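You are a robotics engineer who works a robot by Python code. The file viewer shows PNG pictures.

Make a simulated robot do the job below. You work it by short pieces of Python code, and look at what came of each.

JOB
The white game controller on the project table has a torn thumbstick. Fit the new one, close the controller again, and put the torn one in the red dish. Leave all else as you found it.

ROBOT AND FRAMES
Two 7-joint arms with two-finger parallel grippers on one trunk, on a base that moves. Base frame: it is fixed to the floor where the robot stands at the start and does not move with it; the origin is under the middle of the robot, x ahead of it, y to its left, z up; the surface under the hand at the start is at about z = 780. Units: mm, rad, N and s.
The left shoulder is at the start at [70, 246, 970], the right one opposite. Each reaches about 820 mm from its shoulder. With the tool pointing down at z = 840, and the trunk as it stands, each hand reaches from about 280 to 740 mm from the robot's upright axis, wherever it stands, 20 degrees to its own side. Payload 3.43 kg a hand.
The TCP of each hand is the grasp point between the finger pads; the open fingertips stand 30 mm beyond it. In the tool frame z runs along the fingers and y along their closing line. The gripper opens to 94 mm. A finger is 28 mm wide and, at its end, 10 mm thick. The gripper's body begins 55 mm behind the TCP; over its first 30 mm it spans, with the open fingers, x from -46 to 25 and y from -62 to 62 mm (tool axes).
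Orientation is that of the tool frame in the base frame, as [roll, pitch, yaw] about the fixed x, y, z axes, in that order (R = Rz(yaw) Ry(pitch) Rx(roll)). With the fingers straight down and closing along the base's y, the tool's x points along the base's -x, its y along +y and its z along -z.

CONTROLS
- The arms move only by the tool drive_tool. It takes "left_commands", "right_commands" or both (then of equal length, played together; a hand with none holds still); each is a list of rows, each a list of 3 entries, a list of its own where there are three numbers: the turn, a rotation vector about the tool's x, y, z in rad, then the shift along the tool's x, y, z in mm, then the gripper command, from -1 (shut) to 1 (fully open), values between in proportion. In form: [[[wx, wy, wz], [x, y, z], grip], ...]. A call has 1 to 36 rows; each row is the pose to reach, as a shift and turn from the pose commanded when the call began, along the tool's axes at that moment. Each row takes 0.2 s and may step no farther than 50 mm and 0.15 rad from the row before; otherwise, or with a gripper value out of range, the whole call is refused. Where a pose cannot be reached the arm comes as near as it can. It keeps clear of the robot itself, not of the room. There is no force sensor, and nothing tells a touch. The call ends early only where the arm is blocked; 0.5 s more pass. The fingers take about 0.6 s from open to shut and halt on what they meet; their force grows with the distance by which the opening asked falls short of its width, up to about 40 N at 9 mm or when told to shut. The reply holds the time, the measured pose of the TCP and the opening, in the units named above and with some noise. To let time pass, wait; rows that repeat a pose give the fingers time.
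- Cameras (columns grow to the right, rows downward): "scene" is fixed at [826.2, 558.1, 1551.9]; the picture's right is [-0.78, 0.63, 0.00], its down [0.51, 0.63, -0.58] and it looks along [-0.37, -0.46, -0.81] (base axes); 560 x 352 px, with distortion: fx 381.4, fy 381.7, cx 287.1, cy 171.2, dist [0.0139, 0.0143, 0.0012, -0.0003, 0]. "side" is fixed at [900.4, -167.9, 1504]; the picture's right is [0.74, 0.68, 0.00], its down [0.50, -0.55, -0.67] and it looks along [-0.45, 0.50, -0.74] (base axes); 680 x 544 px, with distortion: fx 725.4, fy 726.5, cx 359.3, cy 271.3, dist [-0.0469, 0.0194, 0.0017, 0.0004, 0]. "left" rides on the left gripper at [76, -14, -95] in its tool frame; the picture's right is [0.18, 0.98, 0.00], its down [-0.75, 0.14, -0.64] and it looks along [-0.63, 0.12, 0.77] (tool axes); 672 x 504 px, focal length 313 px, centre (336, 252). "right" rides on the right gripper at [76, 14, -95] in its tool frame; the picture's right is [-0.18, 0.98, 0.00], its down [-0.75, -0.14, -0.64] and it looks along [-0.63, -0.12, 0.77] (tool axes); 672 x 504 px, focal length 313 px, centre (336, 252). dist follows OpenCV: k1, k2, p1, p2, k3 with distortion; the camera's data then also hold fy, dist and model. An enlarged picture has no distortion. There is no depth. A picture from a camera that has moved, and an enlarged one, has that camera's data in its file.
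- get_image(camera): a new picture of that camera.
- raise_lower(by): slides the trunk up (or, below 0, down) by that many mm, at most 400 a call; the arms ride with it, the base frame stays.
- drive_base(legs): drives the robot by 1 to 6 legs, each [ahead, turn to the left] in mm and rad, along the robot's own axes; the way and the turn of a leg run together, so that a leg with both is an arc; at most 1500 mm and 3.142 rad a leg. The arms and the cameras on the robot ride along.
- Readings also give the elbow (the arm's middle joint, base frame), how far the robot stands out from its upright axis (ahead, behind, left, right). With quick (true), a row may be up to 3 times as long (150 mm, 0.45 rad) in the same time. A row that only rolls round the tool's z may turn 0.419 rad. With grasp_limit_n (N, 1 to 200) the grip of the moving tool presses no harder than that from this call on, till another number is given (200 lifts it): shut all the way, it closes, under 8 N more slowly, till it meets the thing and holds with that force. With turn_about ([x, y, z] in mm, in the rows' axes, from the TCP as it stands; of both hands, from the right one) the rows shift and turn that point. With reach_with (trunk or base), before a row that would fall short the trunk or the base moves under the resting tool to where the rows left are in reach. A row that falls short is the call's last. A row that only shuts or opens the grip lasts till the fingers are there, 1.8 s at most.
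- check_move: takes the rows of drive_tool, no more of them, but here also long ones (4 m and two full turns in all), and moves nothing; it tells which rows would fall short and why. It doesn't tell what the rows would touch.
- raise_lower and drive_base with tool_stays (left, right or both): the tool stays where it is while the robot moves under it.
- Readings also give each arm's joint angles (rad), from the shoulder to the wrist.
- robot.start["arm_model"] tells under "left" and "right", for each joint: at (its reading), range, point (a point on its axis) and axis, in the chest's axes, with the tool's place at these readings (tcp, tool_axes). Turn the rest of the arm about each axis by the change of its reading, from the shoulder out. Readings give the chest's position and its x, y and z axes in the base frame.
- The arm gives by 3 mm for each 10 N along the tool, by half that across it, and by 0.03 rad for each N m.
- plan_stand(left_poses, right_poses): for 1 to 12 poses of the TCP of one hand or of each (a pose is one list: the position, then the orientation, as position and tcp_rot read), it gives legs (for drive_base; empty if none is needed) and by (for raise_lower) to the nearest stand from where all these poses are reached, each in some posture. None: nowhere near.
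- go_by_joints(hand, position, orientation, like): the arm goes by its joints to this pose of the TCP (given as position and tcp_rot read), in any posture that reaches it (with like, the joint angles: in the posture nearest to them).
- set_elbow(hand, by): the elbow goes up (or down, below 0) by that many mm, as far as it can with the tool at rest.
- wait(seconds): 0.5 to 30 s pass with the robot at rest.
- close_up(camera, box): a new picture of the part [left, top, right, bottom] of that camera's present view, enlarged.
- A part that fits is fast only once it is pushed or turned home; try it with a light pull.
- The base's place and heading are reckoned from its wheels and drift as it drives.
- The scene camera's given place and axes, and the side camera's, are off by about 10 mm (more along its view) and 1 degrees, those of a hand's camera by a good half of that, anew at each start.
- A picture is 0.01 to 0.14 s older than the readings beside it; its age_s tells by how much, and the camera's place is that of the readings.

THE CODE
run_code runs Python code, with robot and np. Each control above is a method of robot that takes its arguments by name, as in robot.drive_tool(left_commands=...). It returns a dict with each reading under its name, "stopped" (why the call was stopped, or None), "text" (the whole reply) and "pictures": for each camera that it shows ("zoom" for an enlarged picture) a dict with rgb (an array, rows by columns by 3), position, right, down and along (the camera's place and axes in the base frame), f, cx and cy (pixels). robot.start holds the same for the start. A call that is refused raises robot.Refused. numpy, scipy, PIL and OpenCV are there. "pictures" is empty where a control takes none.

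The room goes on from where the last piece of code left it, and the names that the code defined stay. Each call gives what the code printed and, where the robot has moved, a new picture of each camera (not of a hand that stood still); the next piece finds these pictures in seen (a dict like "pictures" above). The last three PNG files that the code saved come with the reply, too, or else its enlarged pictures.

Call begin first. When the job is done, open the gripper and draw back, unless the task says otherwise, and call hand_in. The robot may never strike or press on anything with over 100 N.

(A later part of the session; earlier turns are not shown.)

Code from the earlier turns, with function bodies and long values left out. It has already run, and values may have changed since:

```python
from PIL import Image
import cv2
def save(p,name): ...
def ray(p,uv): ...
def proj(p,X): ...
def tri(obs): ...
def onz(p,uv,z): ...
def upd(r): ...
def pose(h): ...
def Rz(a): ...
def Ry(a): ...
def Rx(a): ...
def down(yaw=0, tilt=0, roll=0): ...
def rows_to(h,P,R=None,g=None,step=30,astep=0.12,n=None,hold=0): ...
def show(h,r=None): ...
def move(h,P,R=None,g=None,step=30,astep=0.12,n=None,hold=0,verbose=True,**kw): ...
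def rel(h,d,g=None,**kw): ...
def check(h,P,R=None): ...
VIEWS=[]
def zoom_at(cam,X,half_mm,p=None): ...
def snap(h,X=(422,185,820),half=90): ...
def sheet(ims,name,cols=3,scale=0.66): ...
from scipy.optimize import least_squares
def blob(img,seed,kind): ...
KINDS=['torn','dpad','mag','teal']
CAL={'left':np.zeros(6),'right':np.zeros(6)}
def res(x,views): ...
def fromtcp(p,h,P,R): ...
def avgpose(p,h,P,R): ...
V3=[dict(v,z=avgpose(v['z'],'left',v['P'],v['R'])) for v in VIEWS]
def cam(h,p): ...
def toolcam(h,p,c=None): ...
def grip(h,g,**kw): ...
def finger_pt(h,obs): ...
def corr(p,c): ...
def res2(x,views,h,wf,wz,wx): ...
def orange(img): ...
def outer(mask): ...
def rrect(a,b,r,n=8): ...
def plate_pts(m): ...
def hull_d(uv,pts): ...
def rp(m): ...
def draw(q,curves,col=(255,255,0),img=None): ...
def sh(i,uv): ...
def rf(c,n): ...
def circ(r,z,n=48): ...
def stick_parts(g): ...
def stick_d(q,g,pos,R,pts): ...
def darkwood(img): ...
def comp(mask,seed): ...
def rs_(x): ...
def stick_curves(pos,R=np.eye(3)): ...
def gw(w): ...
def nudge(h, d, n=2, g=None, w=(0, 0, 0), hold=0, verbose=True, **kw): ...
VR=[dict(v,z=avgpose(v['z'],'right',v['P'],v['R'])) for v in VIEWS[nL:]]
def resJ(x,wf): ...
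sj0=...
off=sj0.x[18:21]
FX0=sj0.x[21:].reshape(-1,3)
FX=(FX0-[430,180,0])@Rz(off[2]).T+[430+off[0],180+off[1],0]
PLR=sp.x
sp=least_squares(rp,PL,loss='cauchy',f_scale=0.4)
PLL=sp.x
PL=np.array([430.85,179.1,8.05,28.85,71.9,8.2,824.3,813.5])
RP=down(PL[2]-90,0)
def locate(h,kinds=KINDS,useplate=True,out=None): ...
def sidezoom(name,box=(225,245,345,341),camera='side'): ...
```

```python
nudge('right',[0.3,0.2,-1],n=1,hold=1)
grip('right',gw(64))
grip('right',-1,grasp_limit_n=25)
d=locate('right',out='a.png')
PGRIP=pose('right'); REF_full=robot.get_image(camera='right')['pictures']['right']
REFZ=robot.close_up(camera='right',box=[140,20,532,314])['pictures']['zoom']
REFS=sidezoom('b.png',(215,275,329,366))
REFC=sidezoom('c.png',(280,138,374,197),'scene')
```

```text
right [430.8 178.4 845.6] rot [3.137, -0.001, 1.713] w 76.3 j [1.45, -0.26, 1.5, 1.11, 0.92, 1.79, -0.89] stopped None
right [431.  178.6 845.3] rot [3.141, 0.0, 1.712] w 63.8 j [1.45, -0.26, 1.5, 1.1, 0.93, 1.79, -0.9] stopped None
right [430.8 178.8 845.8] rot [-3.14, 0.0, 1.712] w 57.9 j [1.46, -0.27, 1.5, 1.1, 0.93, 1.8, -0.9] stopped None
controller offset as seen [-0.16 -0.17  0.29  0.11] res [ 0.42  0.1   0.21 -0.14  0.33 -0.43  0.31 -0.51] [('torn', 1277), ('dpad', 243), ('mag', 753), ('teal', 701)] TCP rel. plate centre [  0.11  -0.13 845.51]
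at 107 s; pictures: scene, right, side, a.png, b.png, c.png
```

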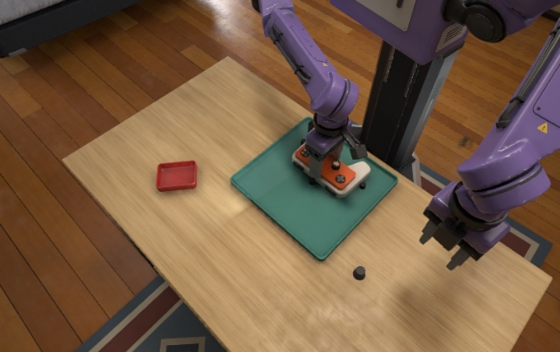

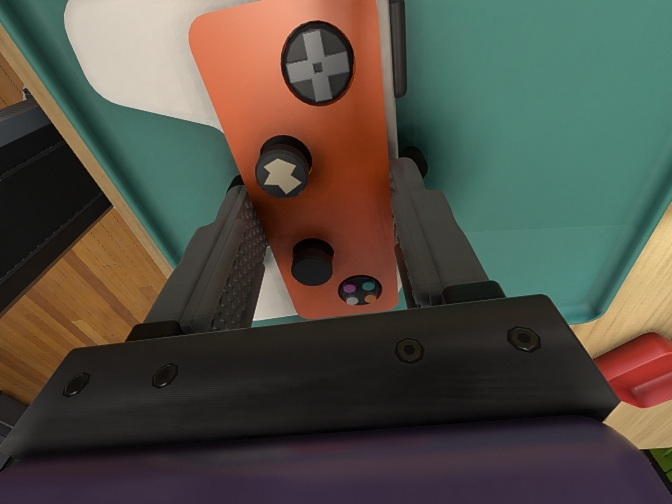

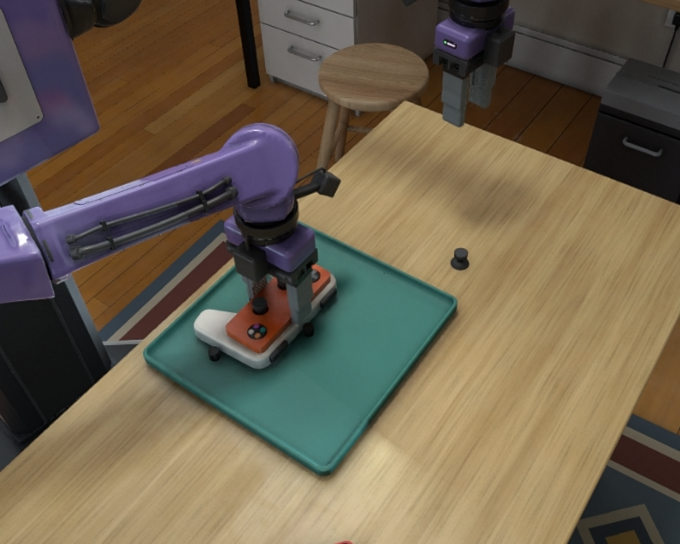

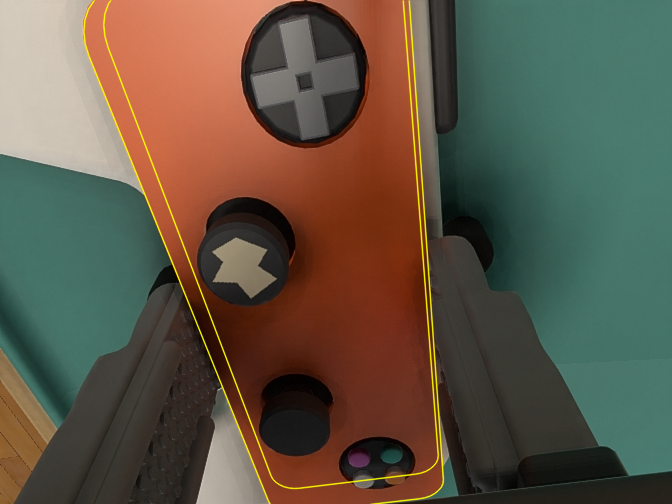

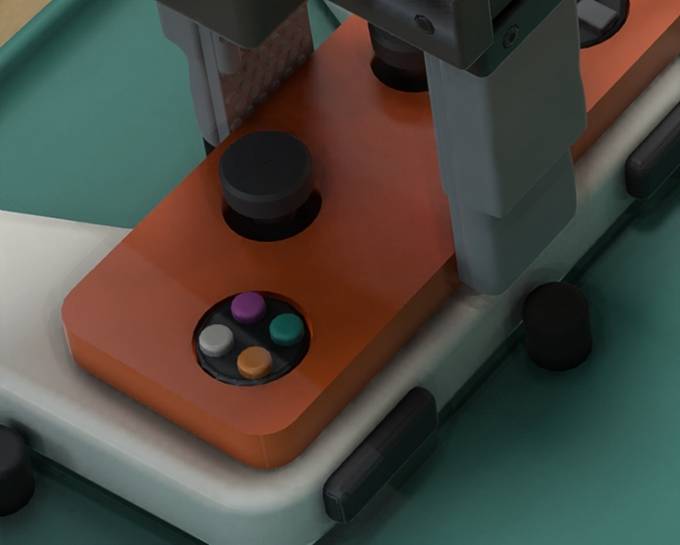

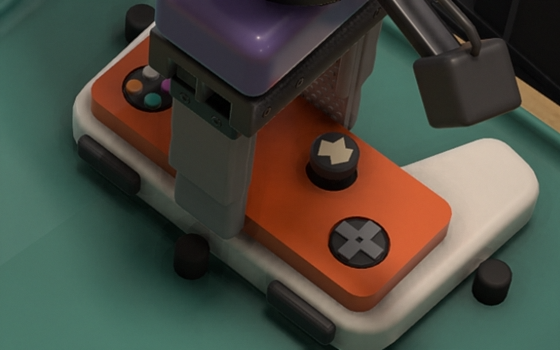

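```python
nudge('right',[0,0,5],n=6,hold=1)
save(robot.close_up(camera='right',box=[140,20,532,314])['pictures']['zoom'],'a.png')
sidezoom('b.png',(215,275,329,366))
sidezoom('c.png',(280,138,374,197),'scene')
```

```text
right [431.8 179.3 848.9] rot [3.141, 0.0, 1.712] w 57.9 j [1.46, -0.26, 1.51, 1.11, 0.93, 1.8, -0.9] stopped None
at 109 s; pictures: scene, right, side, a.png, b.png, c.png
```

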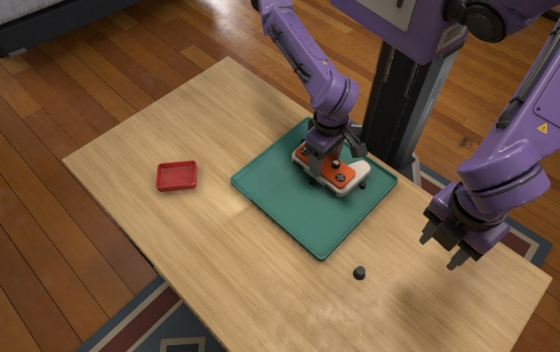

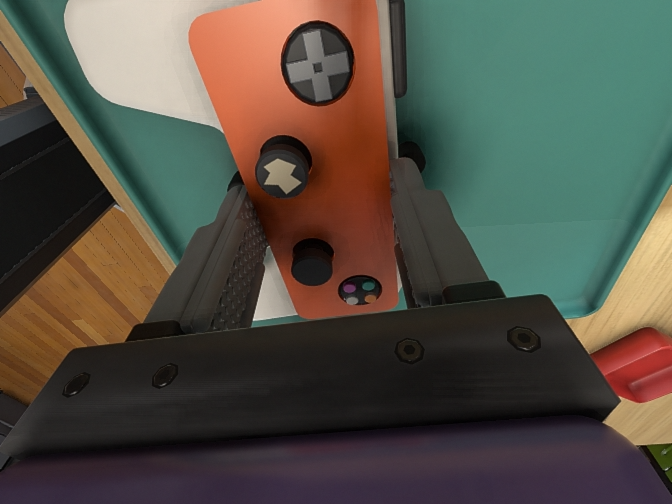

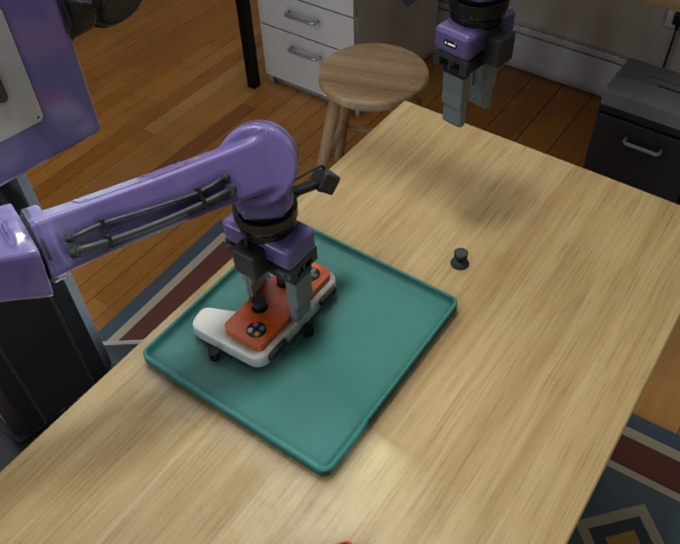

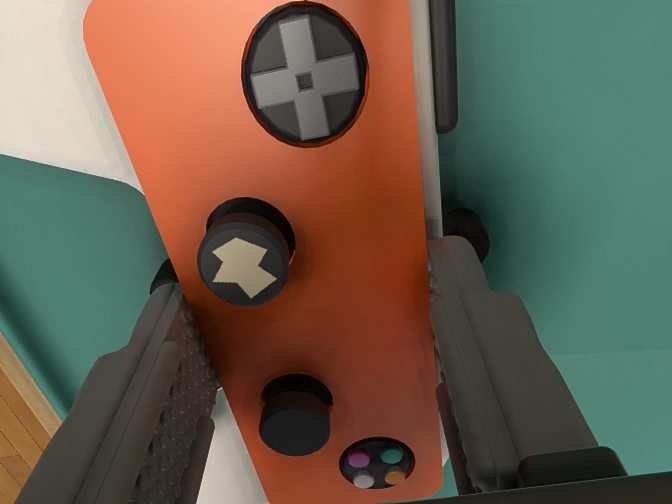

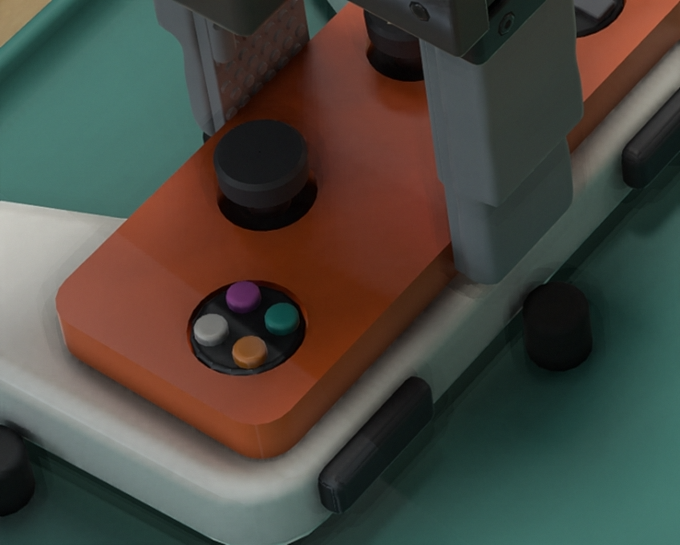

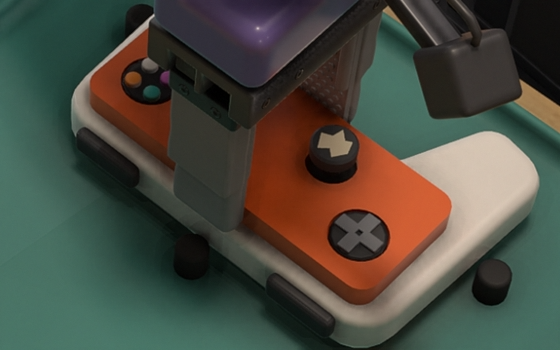

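```python
nudge('right',[0,0,-5],n=6,hold=1)
grip('right',gw(76))
d=locate('right')
# top-down rectified view at shell height, in controller axes
def L2W(l): return np.asarray(l,float)@Rz(PL[2]).T+[PL[0],PL[1],0]
def rectify(q,z,xr=(-110,60),yr=(-110,110),s=4):
    xs=np.arange(xr[1],xr[0],-1/s); ys=np.arange(yr[1],yr[0],-1/s)
    Y,X=np.meshgrid(ys,xs); W=L2W(np.c_[X.ravel(),Y.ravel(),np.full(X.size,z)])
    uv=proj(q,W).astype(np.float32).reshape(X.shape+(2,))
    im=cv2.remap(np.asarray(q['rgb']).astype(np.uint8),uv[...,0],uv[...,1],cv2.INTER_CUBIC)
    for x in range(-100,xr[1],20):
        r_=int((xr[1]-x)*s); cv2.line(im,(0,r_),(im.shape[1],r_),(255,255,0),1); cv2.putText(im,str(x),(2,r_-2),0,0.45,(255,255,0))
    for y in range(-100,yr[1],20):
        c_=int((yr[1]-y)*s); cv2.line(im,(c_,0),(c_,im.shape[0]),(255,255,0),1); cv2.putText(im,str(y),(c_+2,12),0,0.45,(255,255,0))
    return im
v=VIEWS[0]; Image.fromarray(rectify(corr(avgpose(v['full'],'left',v['P'],v['R']),CAL['left']),813)).save('a.png')
v=VIEWS[5]; Image.fromarray(rectify(corr(avgpose(v['full'],'left',v['P'],v['R']),CAL['left']),813)).save('b.png')
```

```text
right [433.1 179.6 845.3] rot [-3.14, 0.0, 1.712] w 57.9 j [1.46, -0.26, 1.5, 1.1, 0.93, 1.79, -0.9] stopped None
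right [432.6 179.1 845.1] rot [-3.14, 0.0, 1.712] w 75.7 j [1.46, -0.26, 1.5, 1.1, 0.93, 1.79, -0.9] stopped None
controller offset as seen [1.56 0.41 0.28 0.06] res [ 0.38  0.1   0.22 -0.1   0.22 -0.2   0.23 -0.45] [('torn', 1314), ('dpad', 245), ('mag', 834), ('teal', 720)] TCP rel. plate centre [  0.19  -0.41 844.82]
at 112 s; pictures: scene, right, side, a.png, b.png
```

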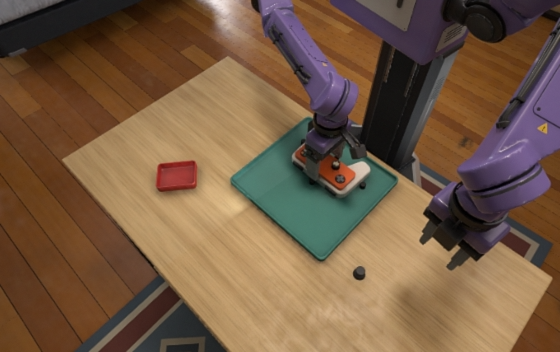

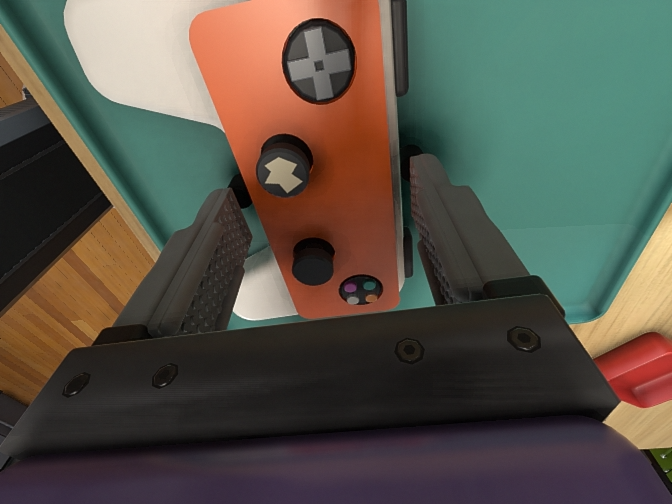

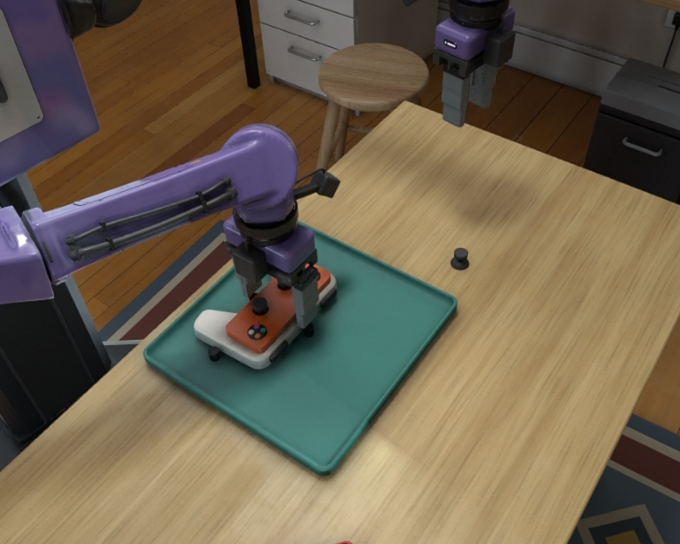

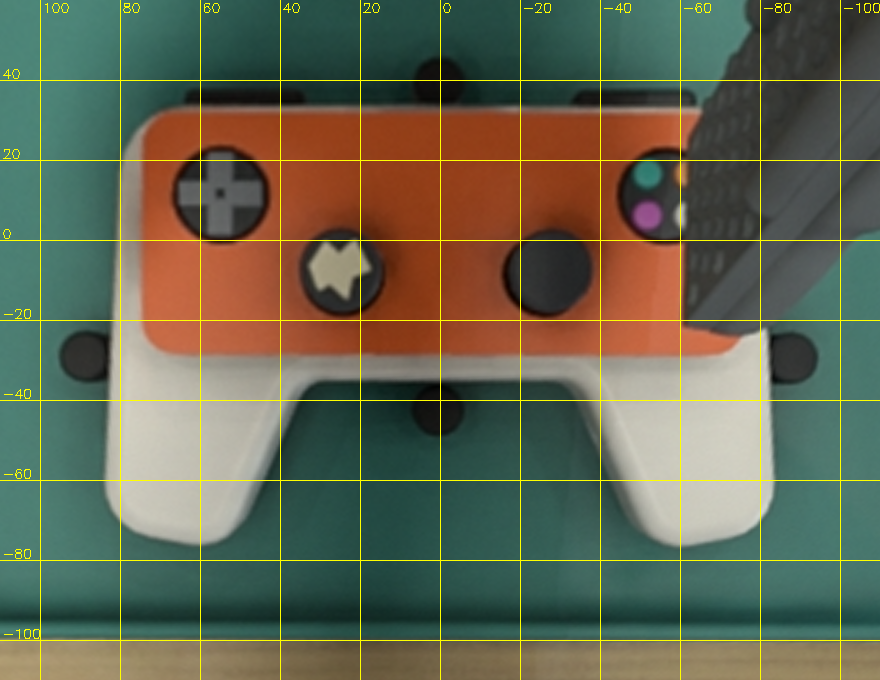

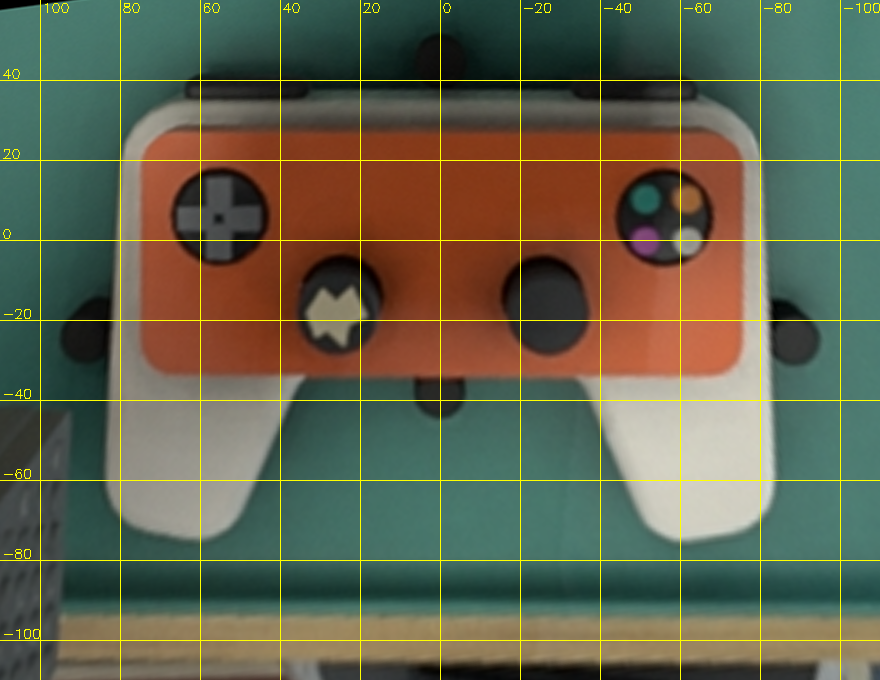

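```python
def presspose(l,yaw,tilt,z=813.0):
    R=down(yaw,tilt); C=L2W([l[0],l[1],z])
    return C-R@np.array([13.5,0,29.3]),R
for yaw,tilt in [(-82,30),(-82,40),(-82,50),(-82,60),(-60,40),(-60,50)]:
    P,R=presspose((-46,55),yaw,tilt)
    print(yaw,tilt); check('left',P,R)
```

```text
-82 30
left [377. 230. 845.] every row is in reach
-82 40
left [376. 236. 844.] every row is in reach
-82 50
left [376. 241. 842.] every row is in reach
-82 60
left [375. 246. 839.] every row is in reach
-60 40
left [373. 234. 844.] every row is in reach
-60 50
left [371. 239. 842.] every row is in reach
at 112 s; pictures: scene, side
```

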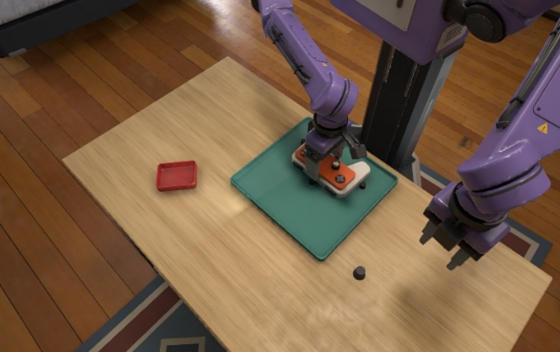

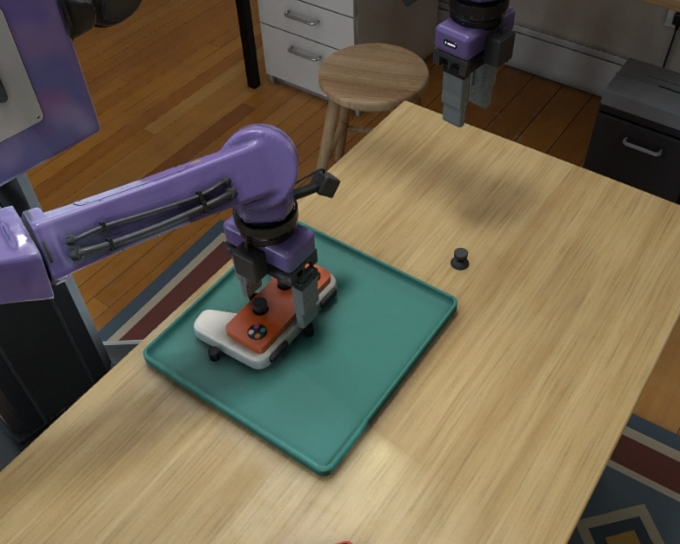

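```python
nudge('right',[0,0,50],n=4)
for R in [down(-172,0),down(PL[2]+90,0)]:
    if 'every' in check('right',[PL[0],PL[1],895],R): move('right',[PL[0],PL[1],895],R)
RP=down(PL[2]+90,0)
d=locate('right',out='a.png')
```

```text
right [431.5 177.4 894.3] rot [3.141, 0.0, 1.712] w 75.7 j [1.56, -0.25, 1.54, 1.13, 0.97, 1.87, -0.93] stopped None
right [431. 179. 895.] every row is in reach
right [430.7 179.5 895. ] rot [-3.141, 0.0, 0.138] w 75.7 j [1.43, -0.27, 1.7, 1.12, 0.7, 2.03, 0.56] stopped None
right [431. 179. 895.] every row is in reach
right [431.1 179.1 895.2] rot [3.14, 0.005, -1.433] w 75.7 j [1.26, -0.3, 1.88, 1.12, 0.33, 2.23, 1.96] stopped None
controller offset as seen [ 0.99 -0.67 -0.15 -0.53] res [ 0.04 -0.09  0.   -0.13 -0.08 -0.13 -0.1  -0.1 ] [('torn', 1194), ('dpad', 81), ('mag', 1305), ('teal', 1249)] TCP rel. plate centre [ -0.74   0.67 895.35]
at 120 s; pictures: scene, right, side, a.png
```

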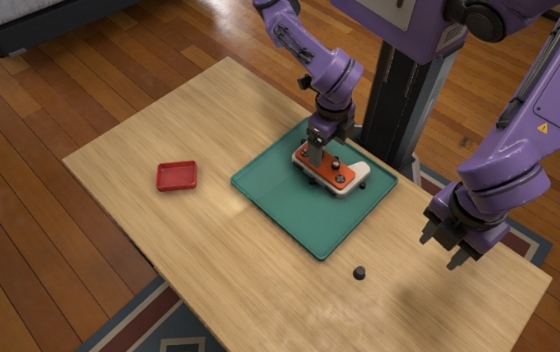

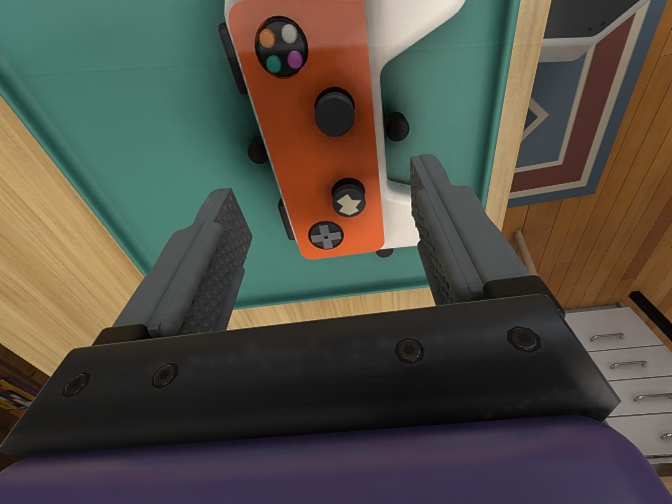

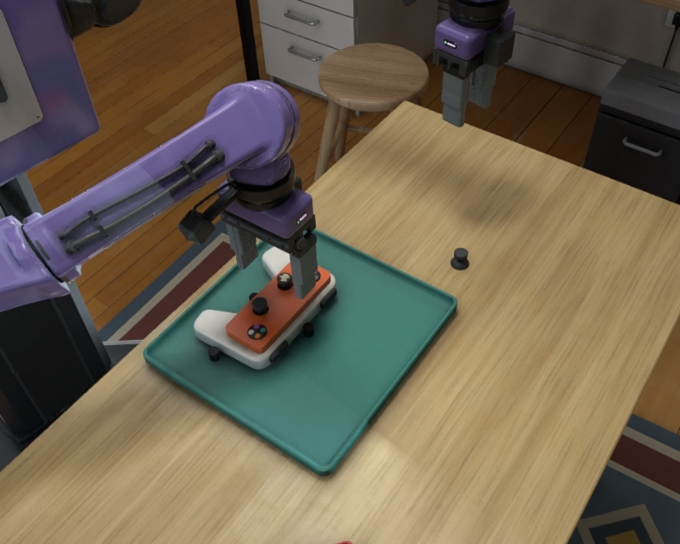

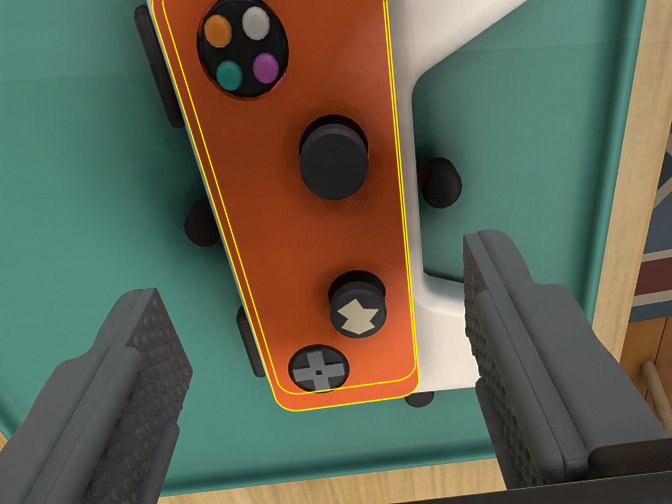

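```python
PP,RPR=presspose((-46,56),PL[2]-90,55)
print(PP)
check('left',PP+[0,110,90],RPR)
move('left',PP+[0,110,90],RPR,g=-1)
if 'every' in check('left',PP+[0,15,25],RPR):
    move('left',PP+[0,15,25],RPR,step=20)
sidezoom('b.png',(225,200,375,320))
sidezoom('c.png',(310,130,430,206),'scene')
```

```text
[375.18 244.2  840.86]
left [375. 354. 931.] every row is in reach
left [376.1 354.5 932.3] rot [-3.137, 0.967, 1.713] w 0.2 j [2.85, 0.67, -0.58, 1.98, 0.85, -1.35, -2.07] stopped None
left [375. 259. 866.] every row is in reach
left [376.9 258.6 865.3] rot [3.139, 0.962, 1.708] w 0.2 j [2.61, 0.68, -0.33, 2.14, 0.94, -0.98, -2.37] stopped None
at 124 s; pictures: scene, left, side, b.png, c.png
```

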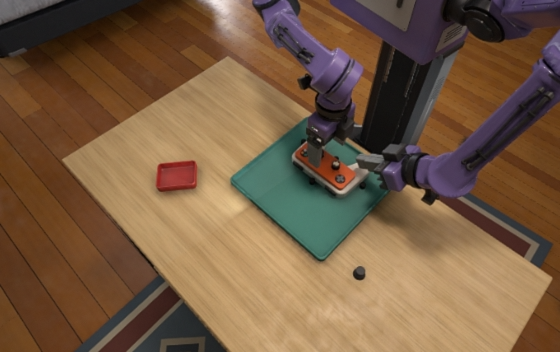

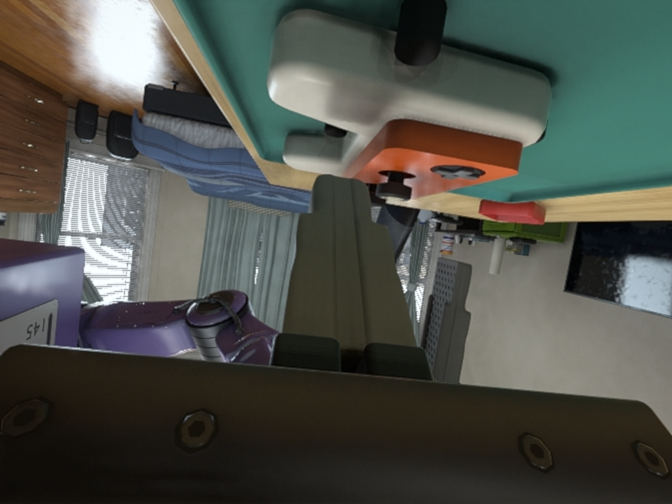

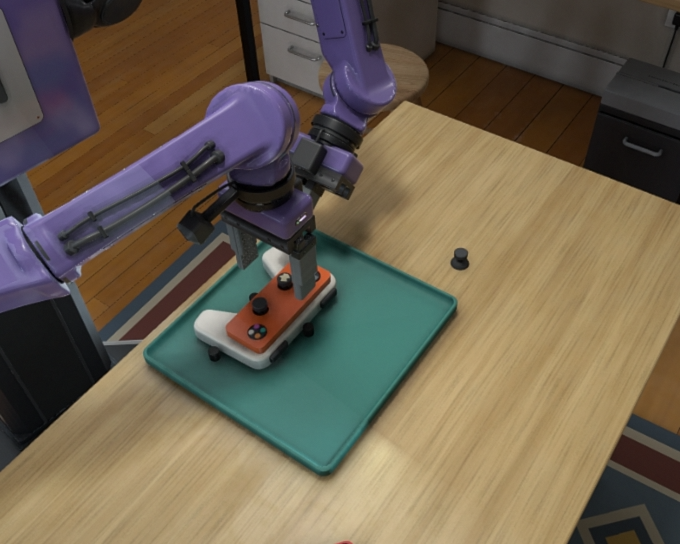

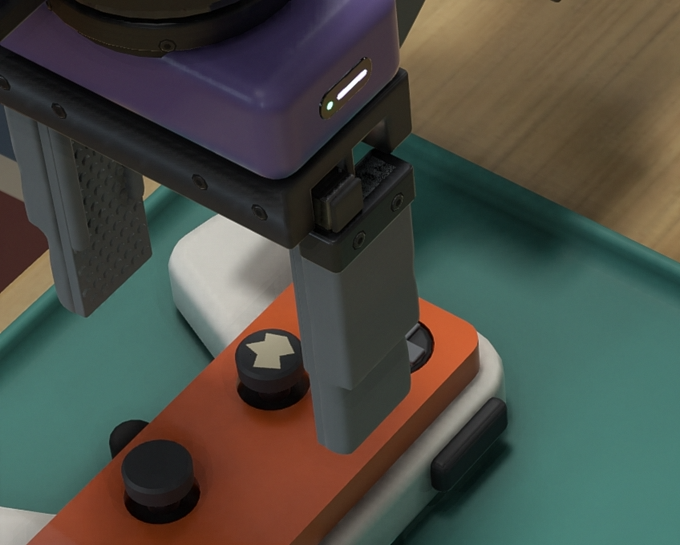

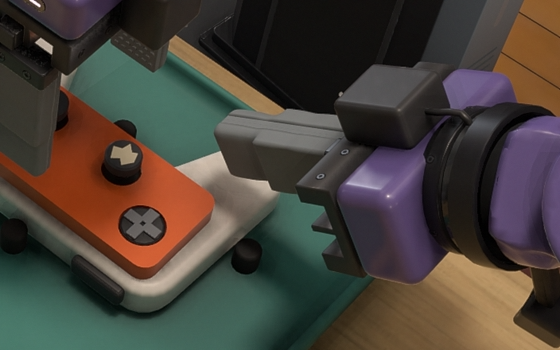

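```python
PP,RPR=presspose((-53,60),PL[2]-90,55)
move('left',PP+[0,0,5],RPR,step=8,hold=1)
def lz(name,box=(270,60,550,270)):
    q=cam('left',robot.close_up(camera='left',box=list(box))['pictures']['zoom']); save(q,name); return q
q=lz('a.png'); Pp=plate_pts(PL)
Image.fromarray(draw(q,[Pp[:32],Pp[32:]])).save('b.png')
sidezoom('c.png',(310,130,430,206),'scene')
```

```text
left [367.6 248.1 846.2] rot [-3.136, 0.954, 1.727] w 0.2 j [2.56, 0.71, -0.3, 2.16, 0.93, -0.89, -2.44] stopped None
at 126 s; pictures: scene, left, side, a.png, b.png, c.png
```

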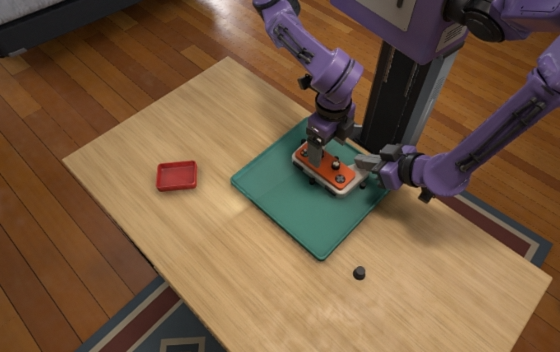

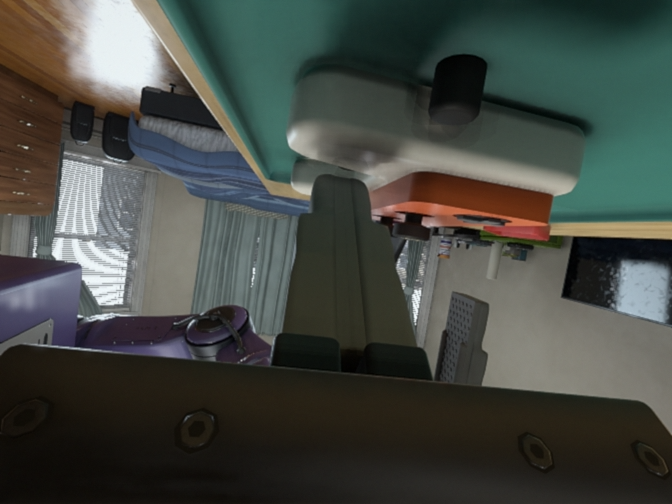

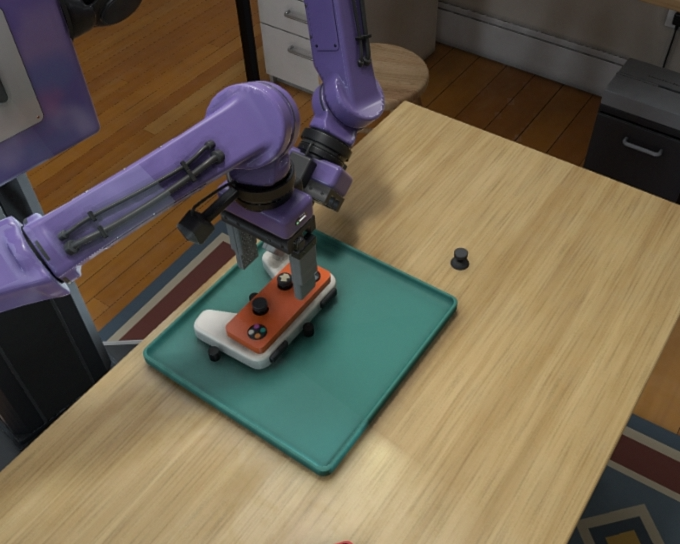

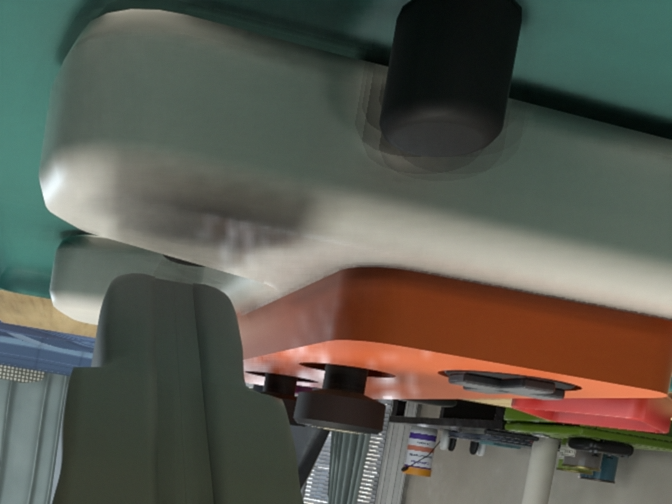

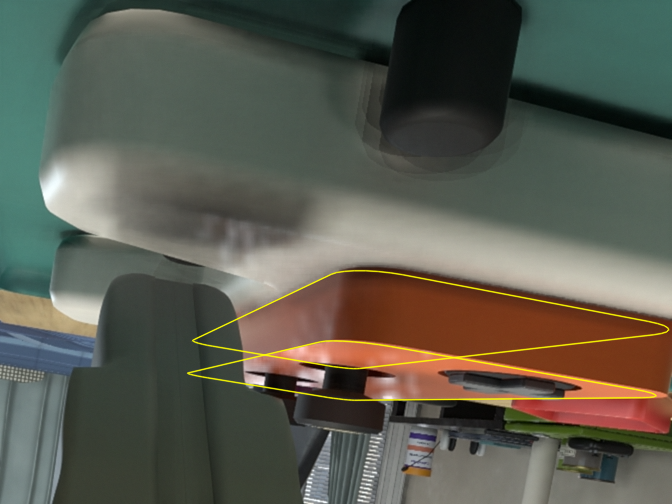

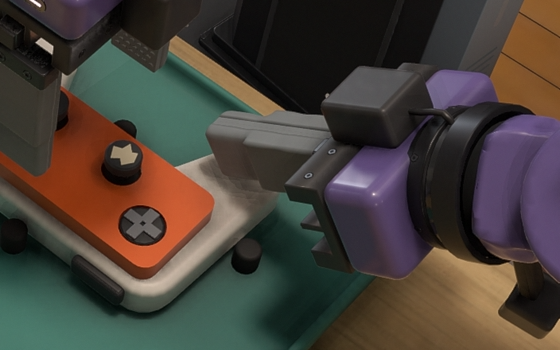

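```python
def flow(a,b,box):
    x0,y0,x1,y1=box
    A=cv2.cvtColor(np.asarray(a['rgb']).astype(np.uint8),cv2.COLOR_RGB2GRAY).astype(np.float32)
    B=cv2.cvtColor(np.asarray(b['rgb']).astype(np.uint8),cv2.COLOR_RGB2GRAY).astype(np.float32)
    m=cv2.matchTemplate(B,A[y0:y1,x0:x1],cv2.TM_CCOEFF_NORMED); j,i=np.unravel_index(m.argmax(),m.shape)
    def sub(a,b,c): return (a-c)/(2*(a-2*b+c))
    try: return np.array([i-x0+sub(*m[j,i-1:i+2]),j-y0+sub(*m[j-1:j+2,i])]),round(float(m.max()),2)
    except Exception: return np.array([i-x0,j-y0]),round(float(m.max()),2)
q0=lz('a.png')
for dz in [-4,-2,-2,-2]:
    nudge('left',[0,0,dz],n=3,hold=1)
    q=lz('a.png'); print(flow(q0,q,(330,255,600,400)))
sidezoom('c.png',(310,130,430,206),'scene')
```

```text
left [367.  247.2 842.4] rot [-3.136, 0.954, 1.727] w 0.2 j [2.53, 0.71, -0.29, 2.16, 0.95, -0.9, -2.46] stopped None
(array([-4.51, 24.73]), 0.87)
left [368.6 248.  840.8] rot [-3.137, 0.954, 1.723] w 0.2 j [2.53, 0.71, -0.29, 2.15, 0.95, -0.89, -2.46] stopped None
(array([-7.26, 34.88]), 0.85)
left [368.5 247.4 840.2] rot [-3.138, 0.96, 1.723] w 0.2 j [2.52, 0.72, -0.29, 2.15, 0.95, -0.89, -2.46] stopped None
(array([-2.95, 34.88]), 0.85)
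left [368.5 247.1 840.1] rot [3.141, 0.962, 1.719] w 0.2 j [2.52, 0.72, -0.28, 2.15, 0.95, -0.9, -2.46] stopped None
(array([-2.95, 34.28]), 0.84)
at 129 s; pictures: scene, left, side, a.png, c.png
```

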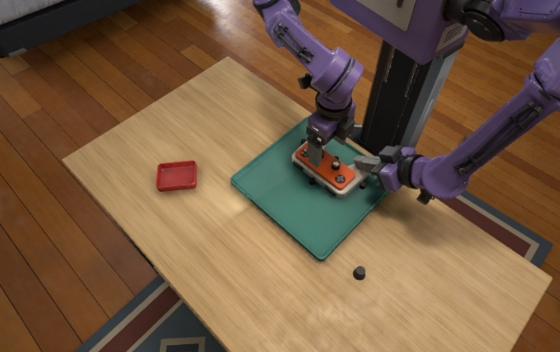

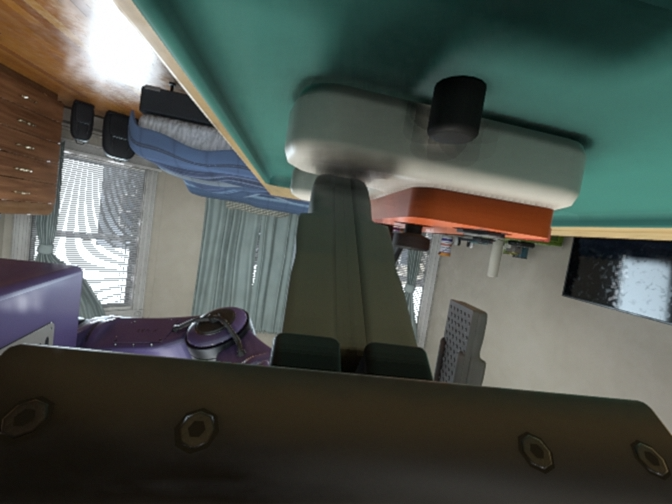

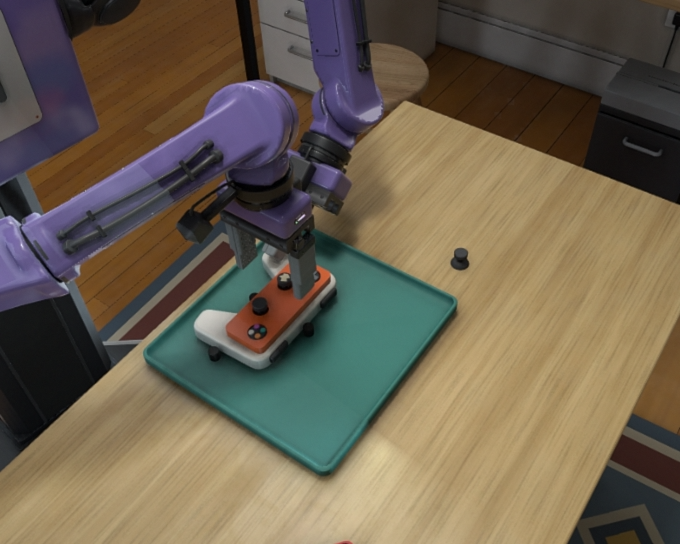

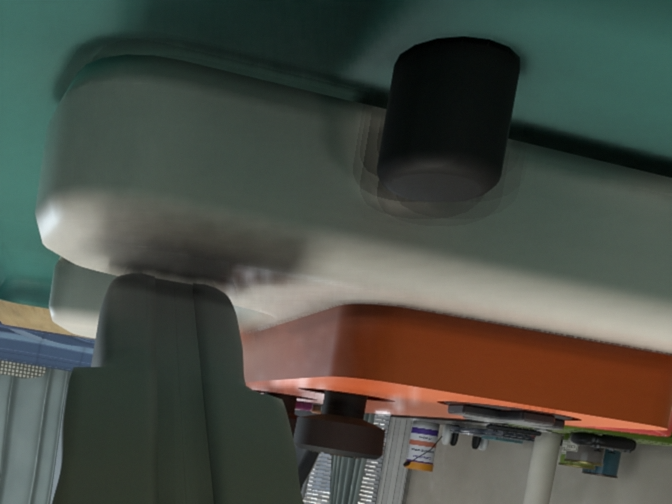

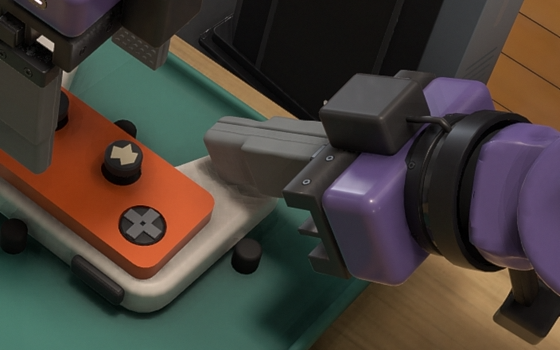

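```python
d=locate('right')
check('right',[PL[0],PL[1],845.5],RP)
def servo(h,target,yawcorr=True,n=3,**kw):
    d=locate(h,**kw); P,R=pose(h)
    rel_=P-d[:3]-[PL[0],PL[1],0]
    e=np.array(target)-rel_
    yaw=np.degrees(np.arctan2(-R[1,0],-R[0,0]))
    ey=((PL[2]+d[3]-yaw+45)%90-45) if yawcorr else 0
    print('corr',e,ey)
    nudge(h,e,n=max(n,int(np.linalg.norm(e)/5)+1),w=(0,0,ey),hold=1)
servo('right',[0,0,862])
servo('right',[0,0,845.3])
d=locate('right',out='a.png'); lz('b.png')
```

```text
controller offset as seen [ 0.69 -0.66  0.02  0.1 ] res [ 0.04 -0.05  0.01 -0.1  -0.13 -0.27 -0.18 -0.24] [('torn', 1190), ('dpad', 78), ('mag', 1313), ('teal', 1245)] TCP rel. plate centre [ -0.54   1.16 895.28]
right [431. 179. 846.] every row is in reach
controller offset as seen [ 0.69 -0.68  0.06  0.11] res [ 0.06 -0.05  0.02 -0.09 -0.14 -0.28 -0.2  -0.26] [('torn', 1203), ('dpad', 78), ('mag', 1315), ('teal', 1247)] TCP rel. plate centre [ -0.54   1.18 895.24]
corr [  0.54  -1.18 -33.24] 0.21134567898953094
right [430.2 179.2 863.4] rot [-3.14, 0.003, -1.424] w 75.7 j [1.2, -0.29, 1.86, 1.12, 0.31, 2.17, 1.98] stopped None
controller offset as seen [ 0.71 -0.52  0.9   0.14] res [ 0.07 -0.1   0.07 -0.08 -0.16 -0.3  -0.21 -0.25] [('torn', 1096), ('dpad', 84), ('mag', 1284), ('teal', 1208)] TCP rel. plate centre [ -1.36   0.62 862.5 ]
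corr [  1.36  -0.62 -17.2 ] -0.2208743316038948
right [432.  177.7 845.7] rot [-3.14, 0.005, -1.425] w 75.7 j [1.16, -0.29, 1.85, 1.1, 0.3, 2.13, 1.98] stopped None
controller offset as seen [ 0.45 -0.4   0.08  0.11] res [-0.   -0.09  0.08 -0.08 -0.19 -0.2  -0.24 -0.12] [('torn', 1018), ('dpad', 89), ('mag', 1254), ('teal', 1166)] TCP rel. plate centre [  0.7   -1.   845.62]
at 132 s; pictures: scene, right, side, a.png, b.png
```

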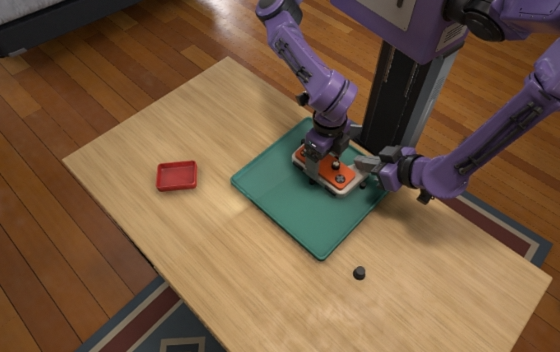

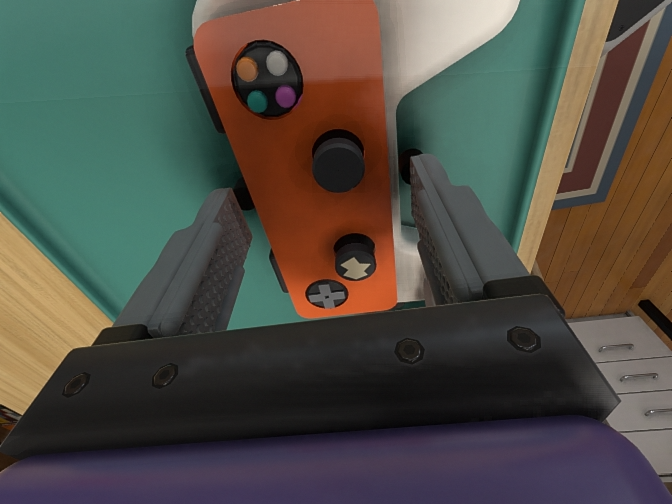

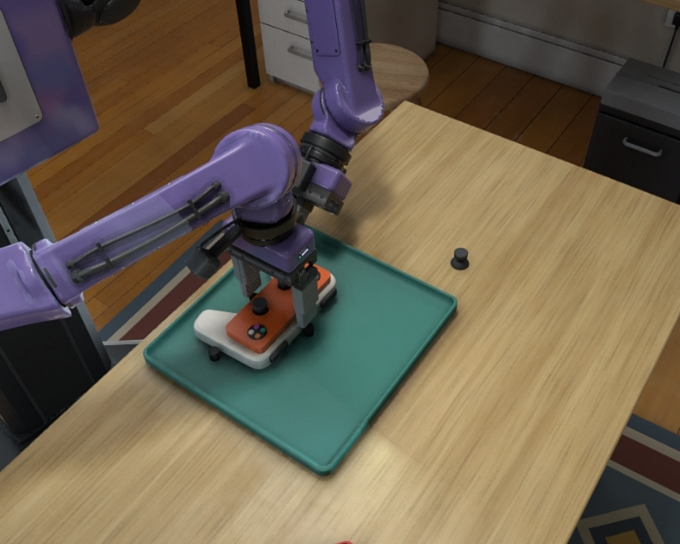

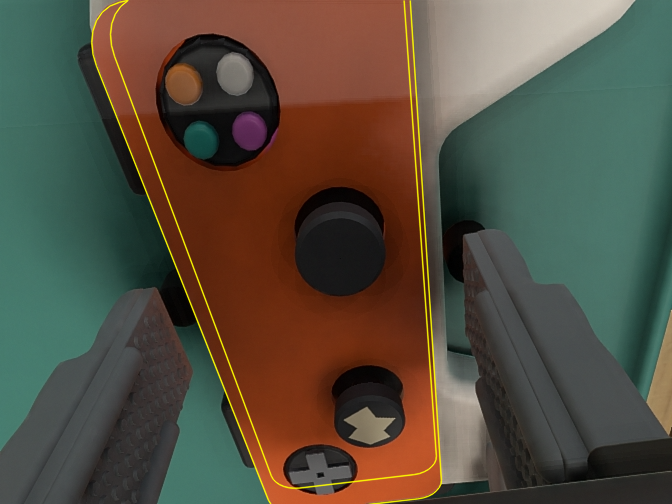

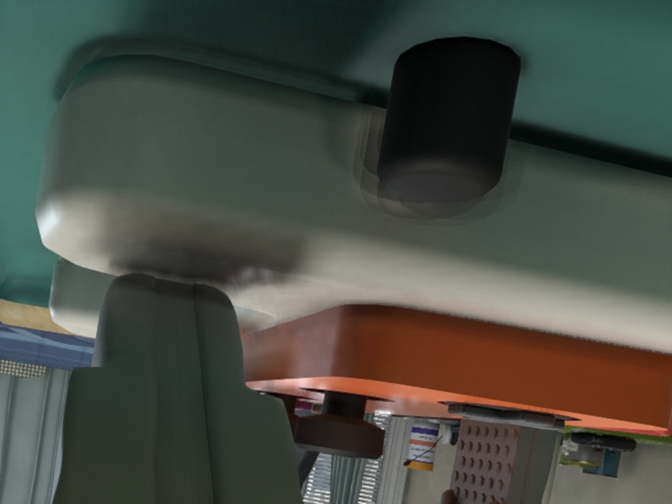

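```python
camA=cam
def cam(h,p): return corr(fromtcp(p,h,*pose(h)),CAL[h])
servo('right',[0,0,845.3],n=1)
grip('right',gw(64))
d=locate('right')
grip('right',-1,grasp_limit_n=30)
d=locate('right',out='a.png'); DREF=d; PGRIP=pose('right')
REF_full=robot.get_image(camera='right')['pictures']['right']
REFZ=robot.close_up(camera='right',box=[140,20,532,314])['pictures']['zoom']
REFS=sidezoom('b.png',(215,275,329,366))
REFC=sidezoom('c.png',(280,138,374,197),'scene')
REFL=lz('d.png')
```

```text
controller offset as seen [ 0.82 -0.18  0.03  0.14] res [ 0.03 -0.08  0.06 -0.08 -0.2  -0.21 -0.24 -0.12] [('torn', 989), ('dpad', 89), ('mag', 1239), ('teal', 1179)] TCP rel. plate centre [  0.33  -1.22 845.67]
corr [-0.33  1.22 -0.37] -0.1638804314468416
right [432.3 180.  845.1] rot [3.138, -0.002, -1.433] w 75.7 j [1.17, -0.3, 1.85, 1.09, 0.3, 2.14, 1.98] stopped None
right [432.5 179.8 844.9] rot [3.139, 0.0, -1.433] w 63.9 j [1.16, -0.3, 1.85, 1.09, 0.3, 2.14, 1.99] stopped None
controller offset as seen [1.72 0.18 0.26 0.15] res [-0.03 -0.09 -0.05 -0.1  -0.23 -0.21 -0.27 -0.16] [('torn', 997), ('dpad', 96), ('mag', 1229), ('teal', 1149)] TCP rel. plate centre [ -0.07   0.52 844.64]
right [432.5 179.8 845. ] rot [3.139, 0.0, -1.433] w 57.7 j [1.16, -0.3, 1.85, 1.09, 0.3, 2.14, 1.99] stopped None
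controller offset as seen [1.49 0.03 0.12 0.12] res [ 0.07 -0.24  0.07 -0.15 -0.22 -0.28 -0.23 -0.18] [('torn', 988), ('dpad', 98), ('mag', 1239), ('teal', 1146)] TCP rel. plate centre [  0.16   0.67 844.88]
at 135 s; pictures: scene, right, side, b.png, c.png, d.png
```

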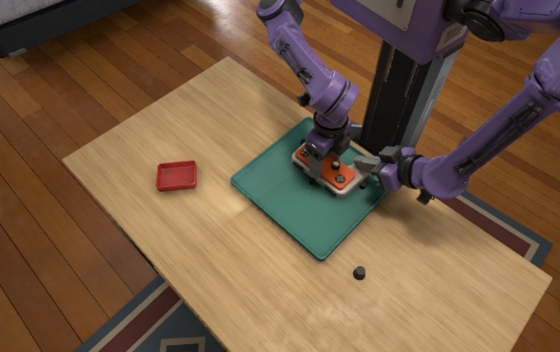

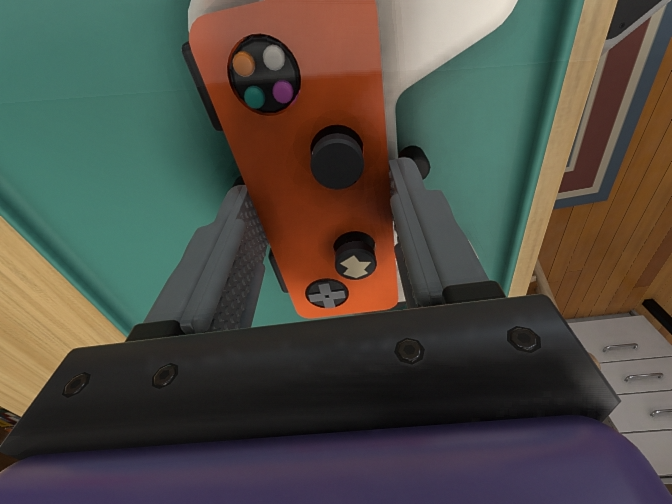

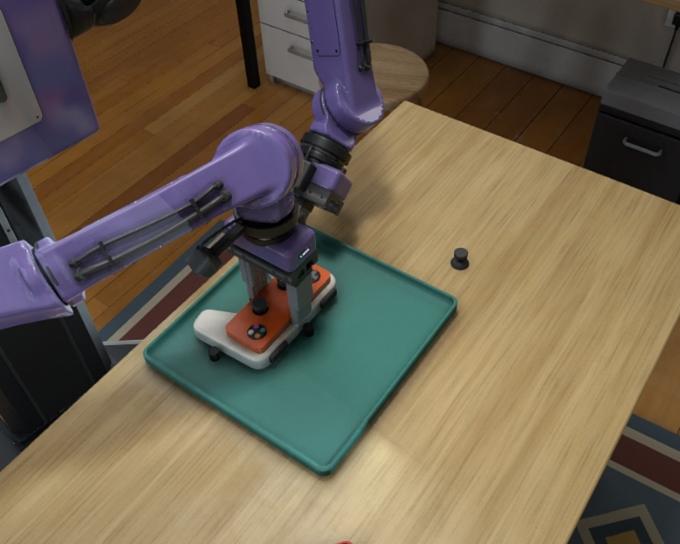

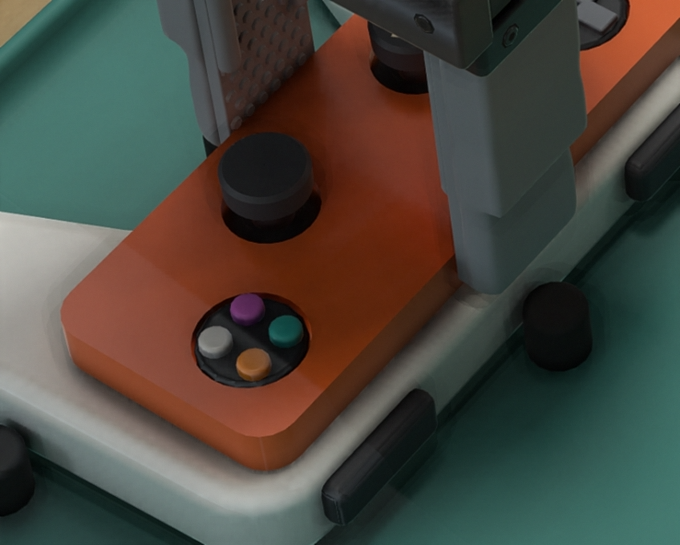

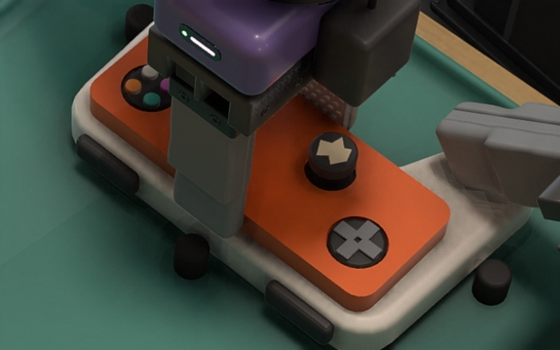

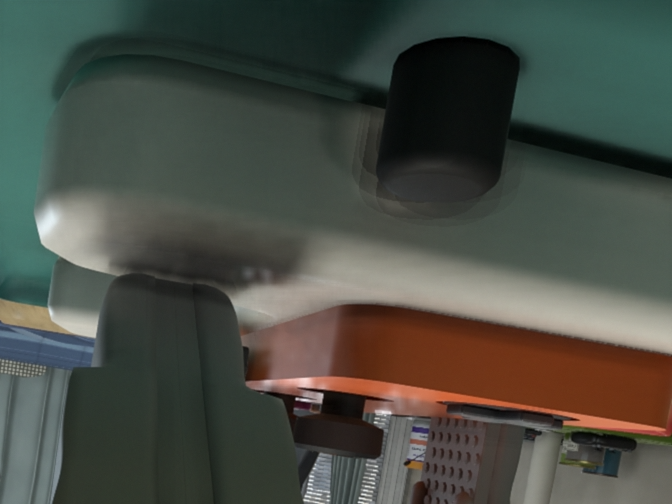

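```python
nudge('right',[0,0,5],n=8,hold=1)
lz('a.png')
sidezoom('b.png',(215,275,329,366))
sidezoom('c.png',(280,138,374,197),'scene'); show('left')
```

```text
right [431.4 179.2 850.3] rot [3.139, 0.0, -1.433] w 57.7 j [1.17, -0.3, 1.85, 1.1, 0.3, 2.14, 1.99] stopped None
left [368.5 247.  840.1] rot [-3.141, 0.962, 1.72] w 0.2 j [2.52, 0.72, -0.28, 2.15, 0.95, -0.9, -2.46] stopped None
at 137 s; pictures: scene, right, side, a.png, b.png, c.png
```

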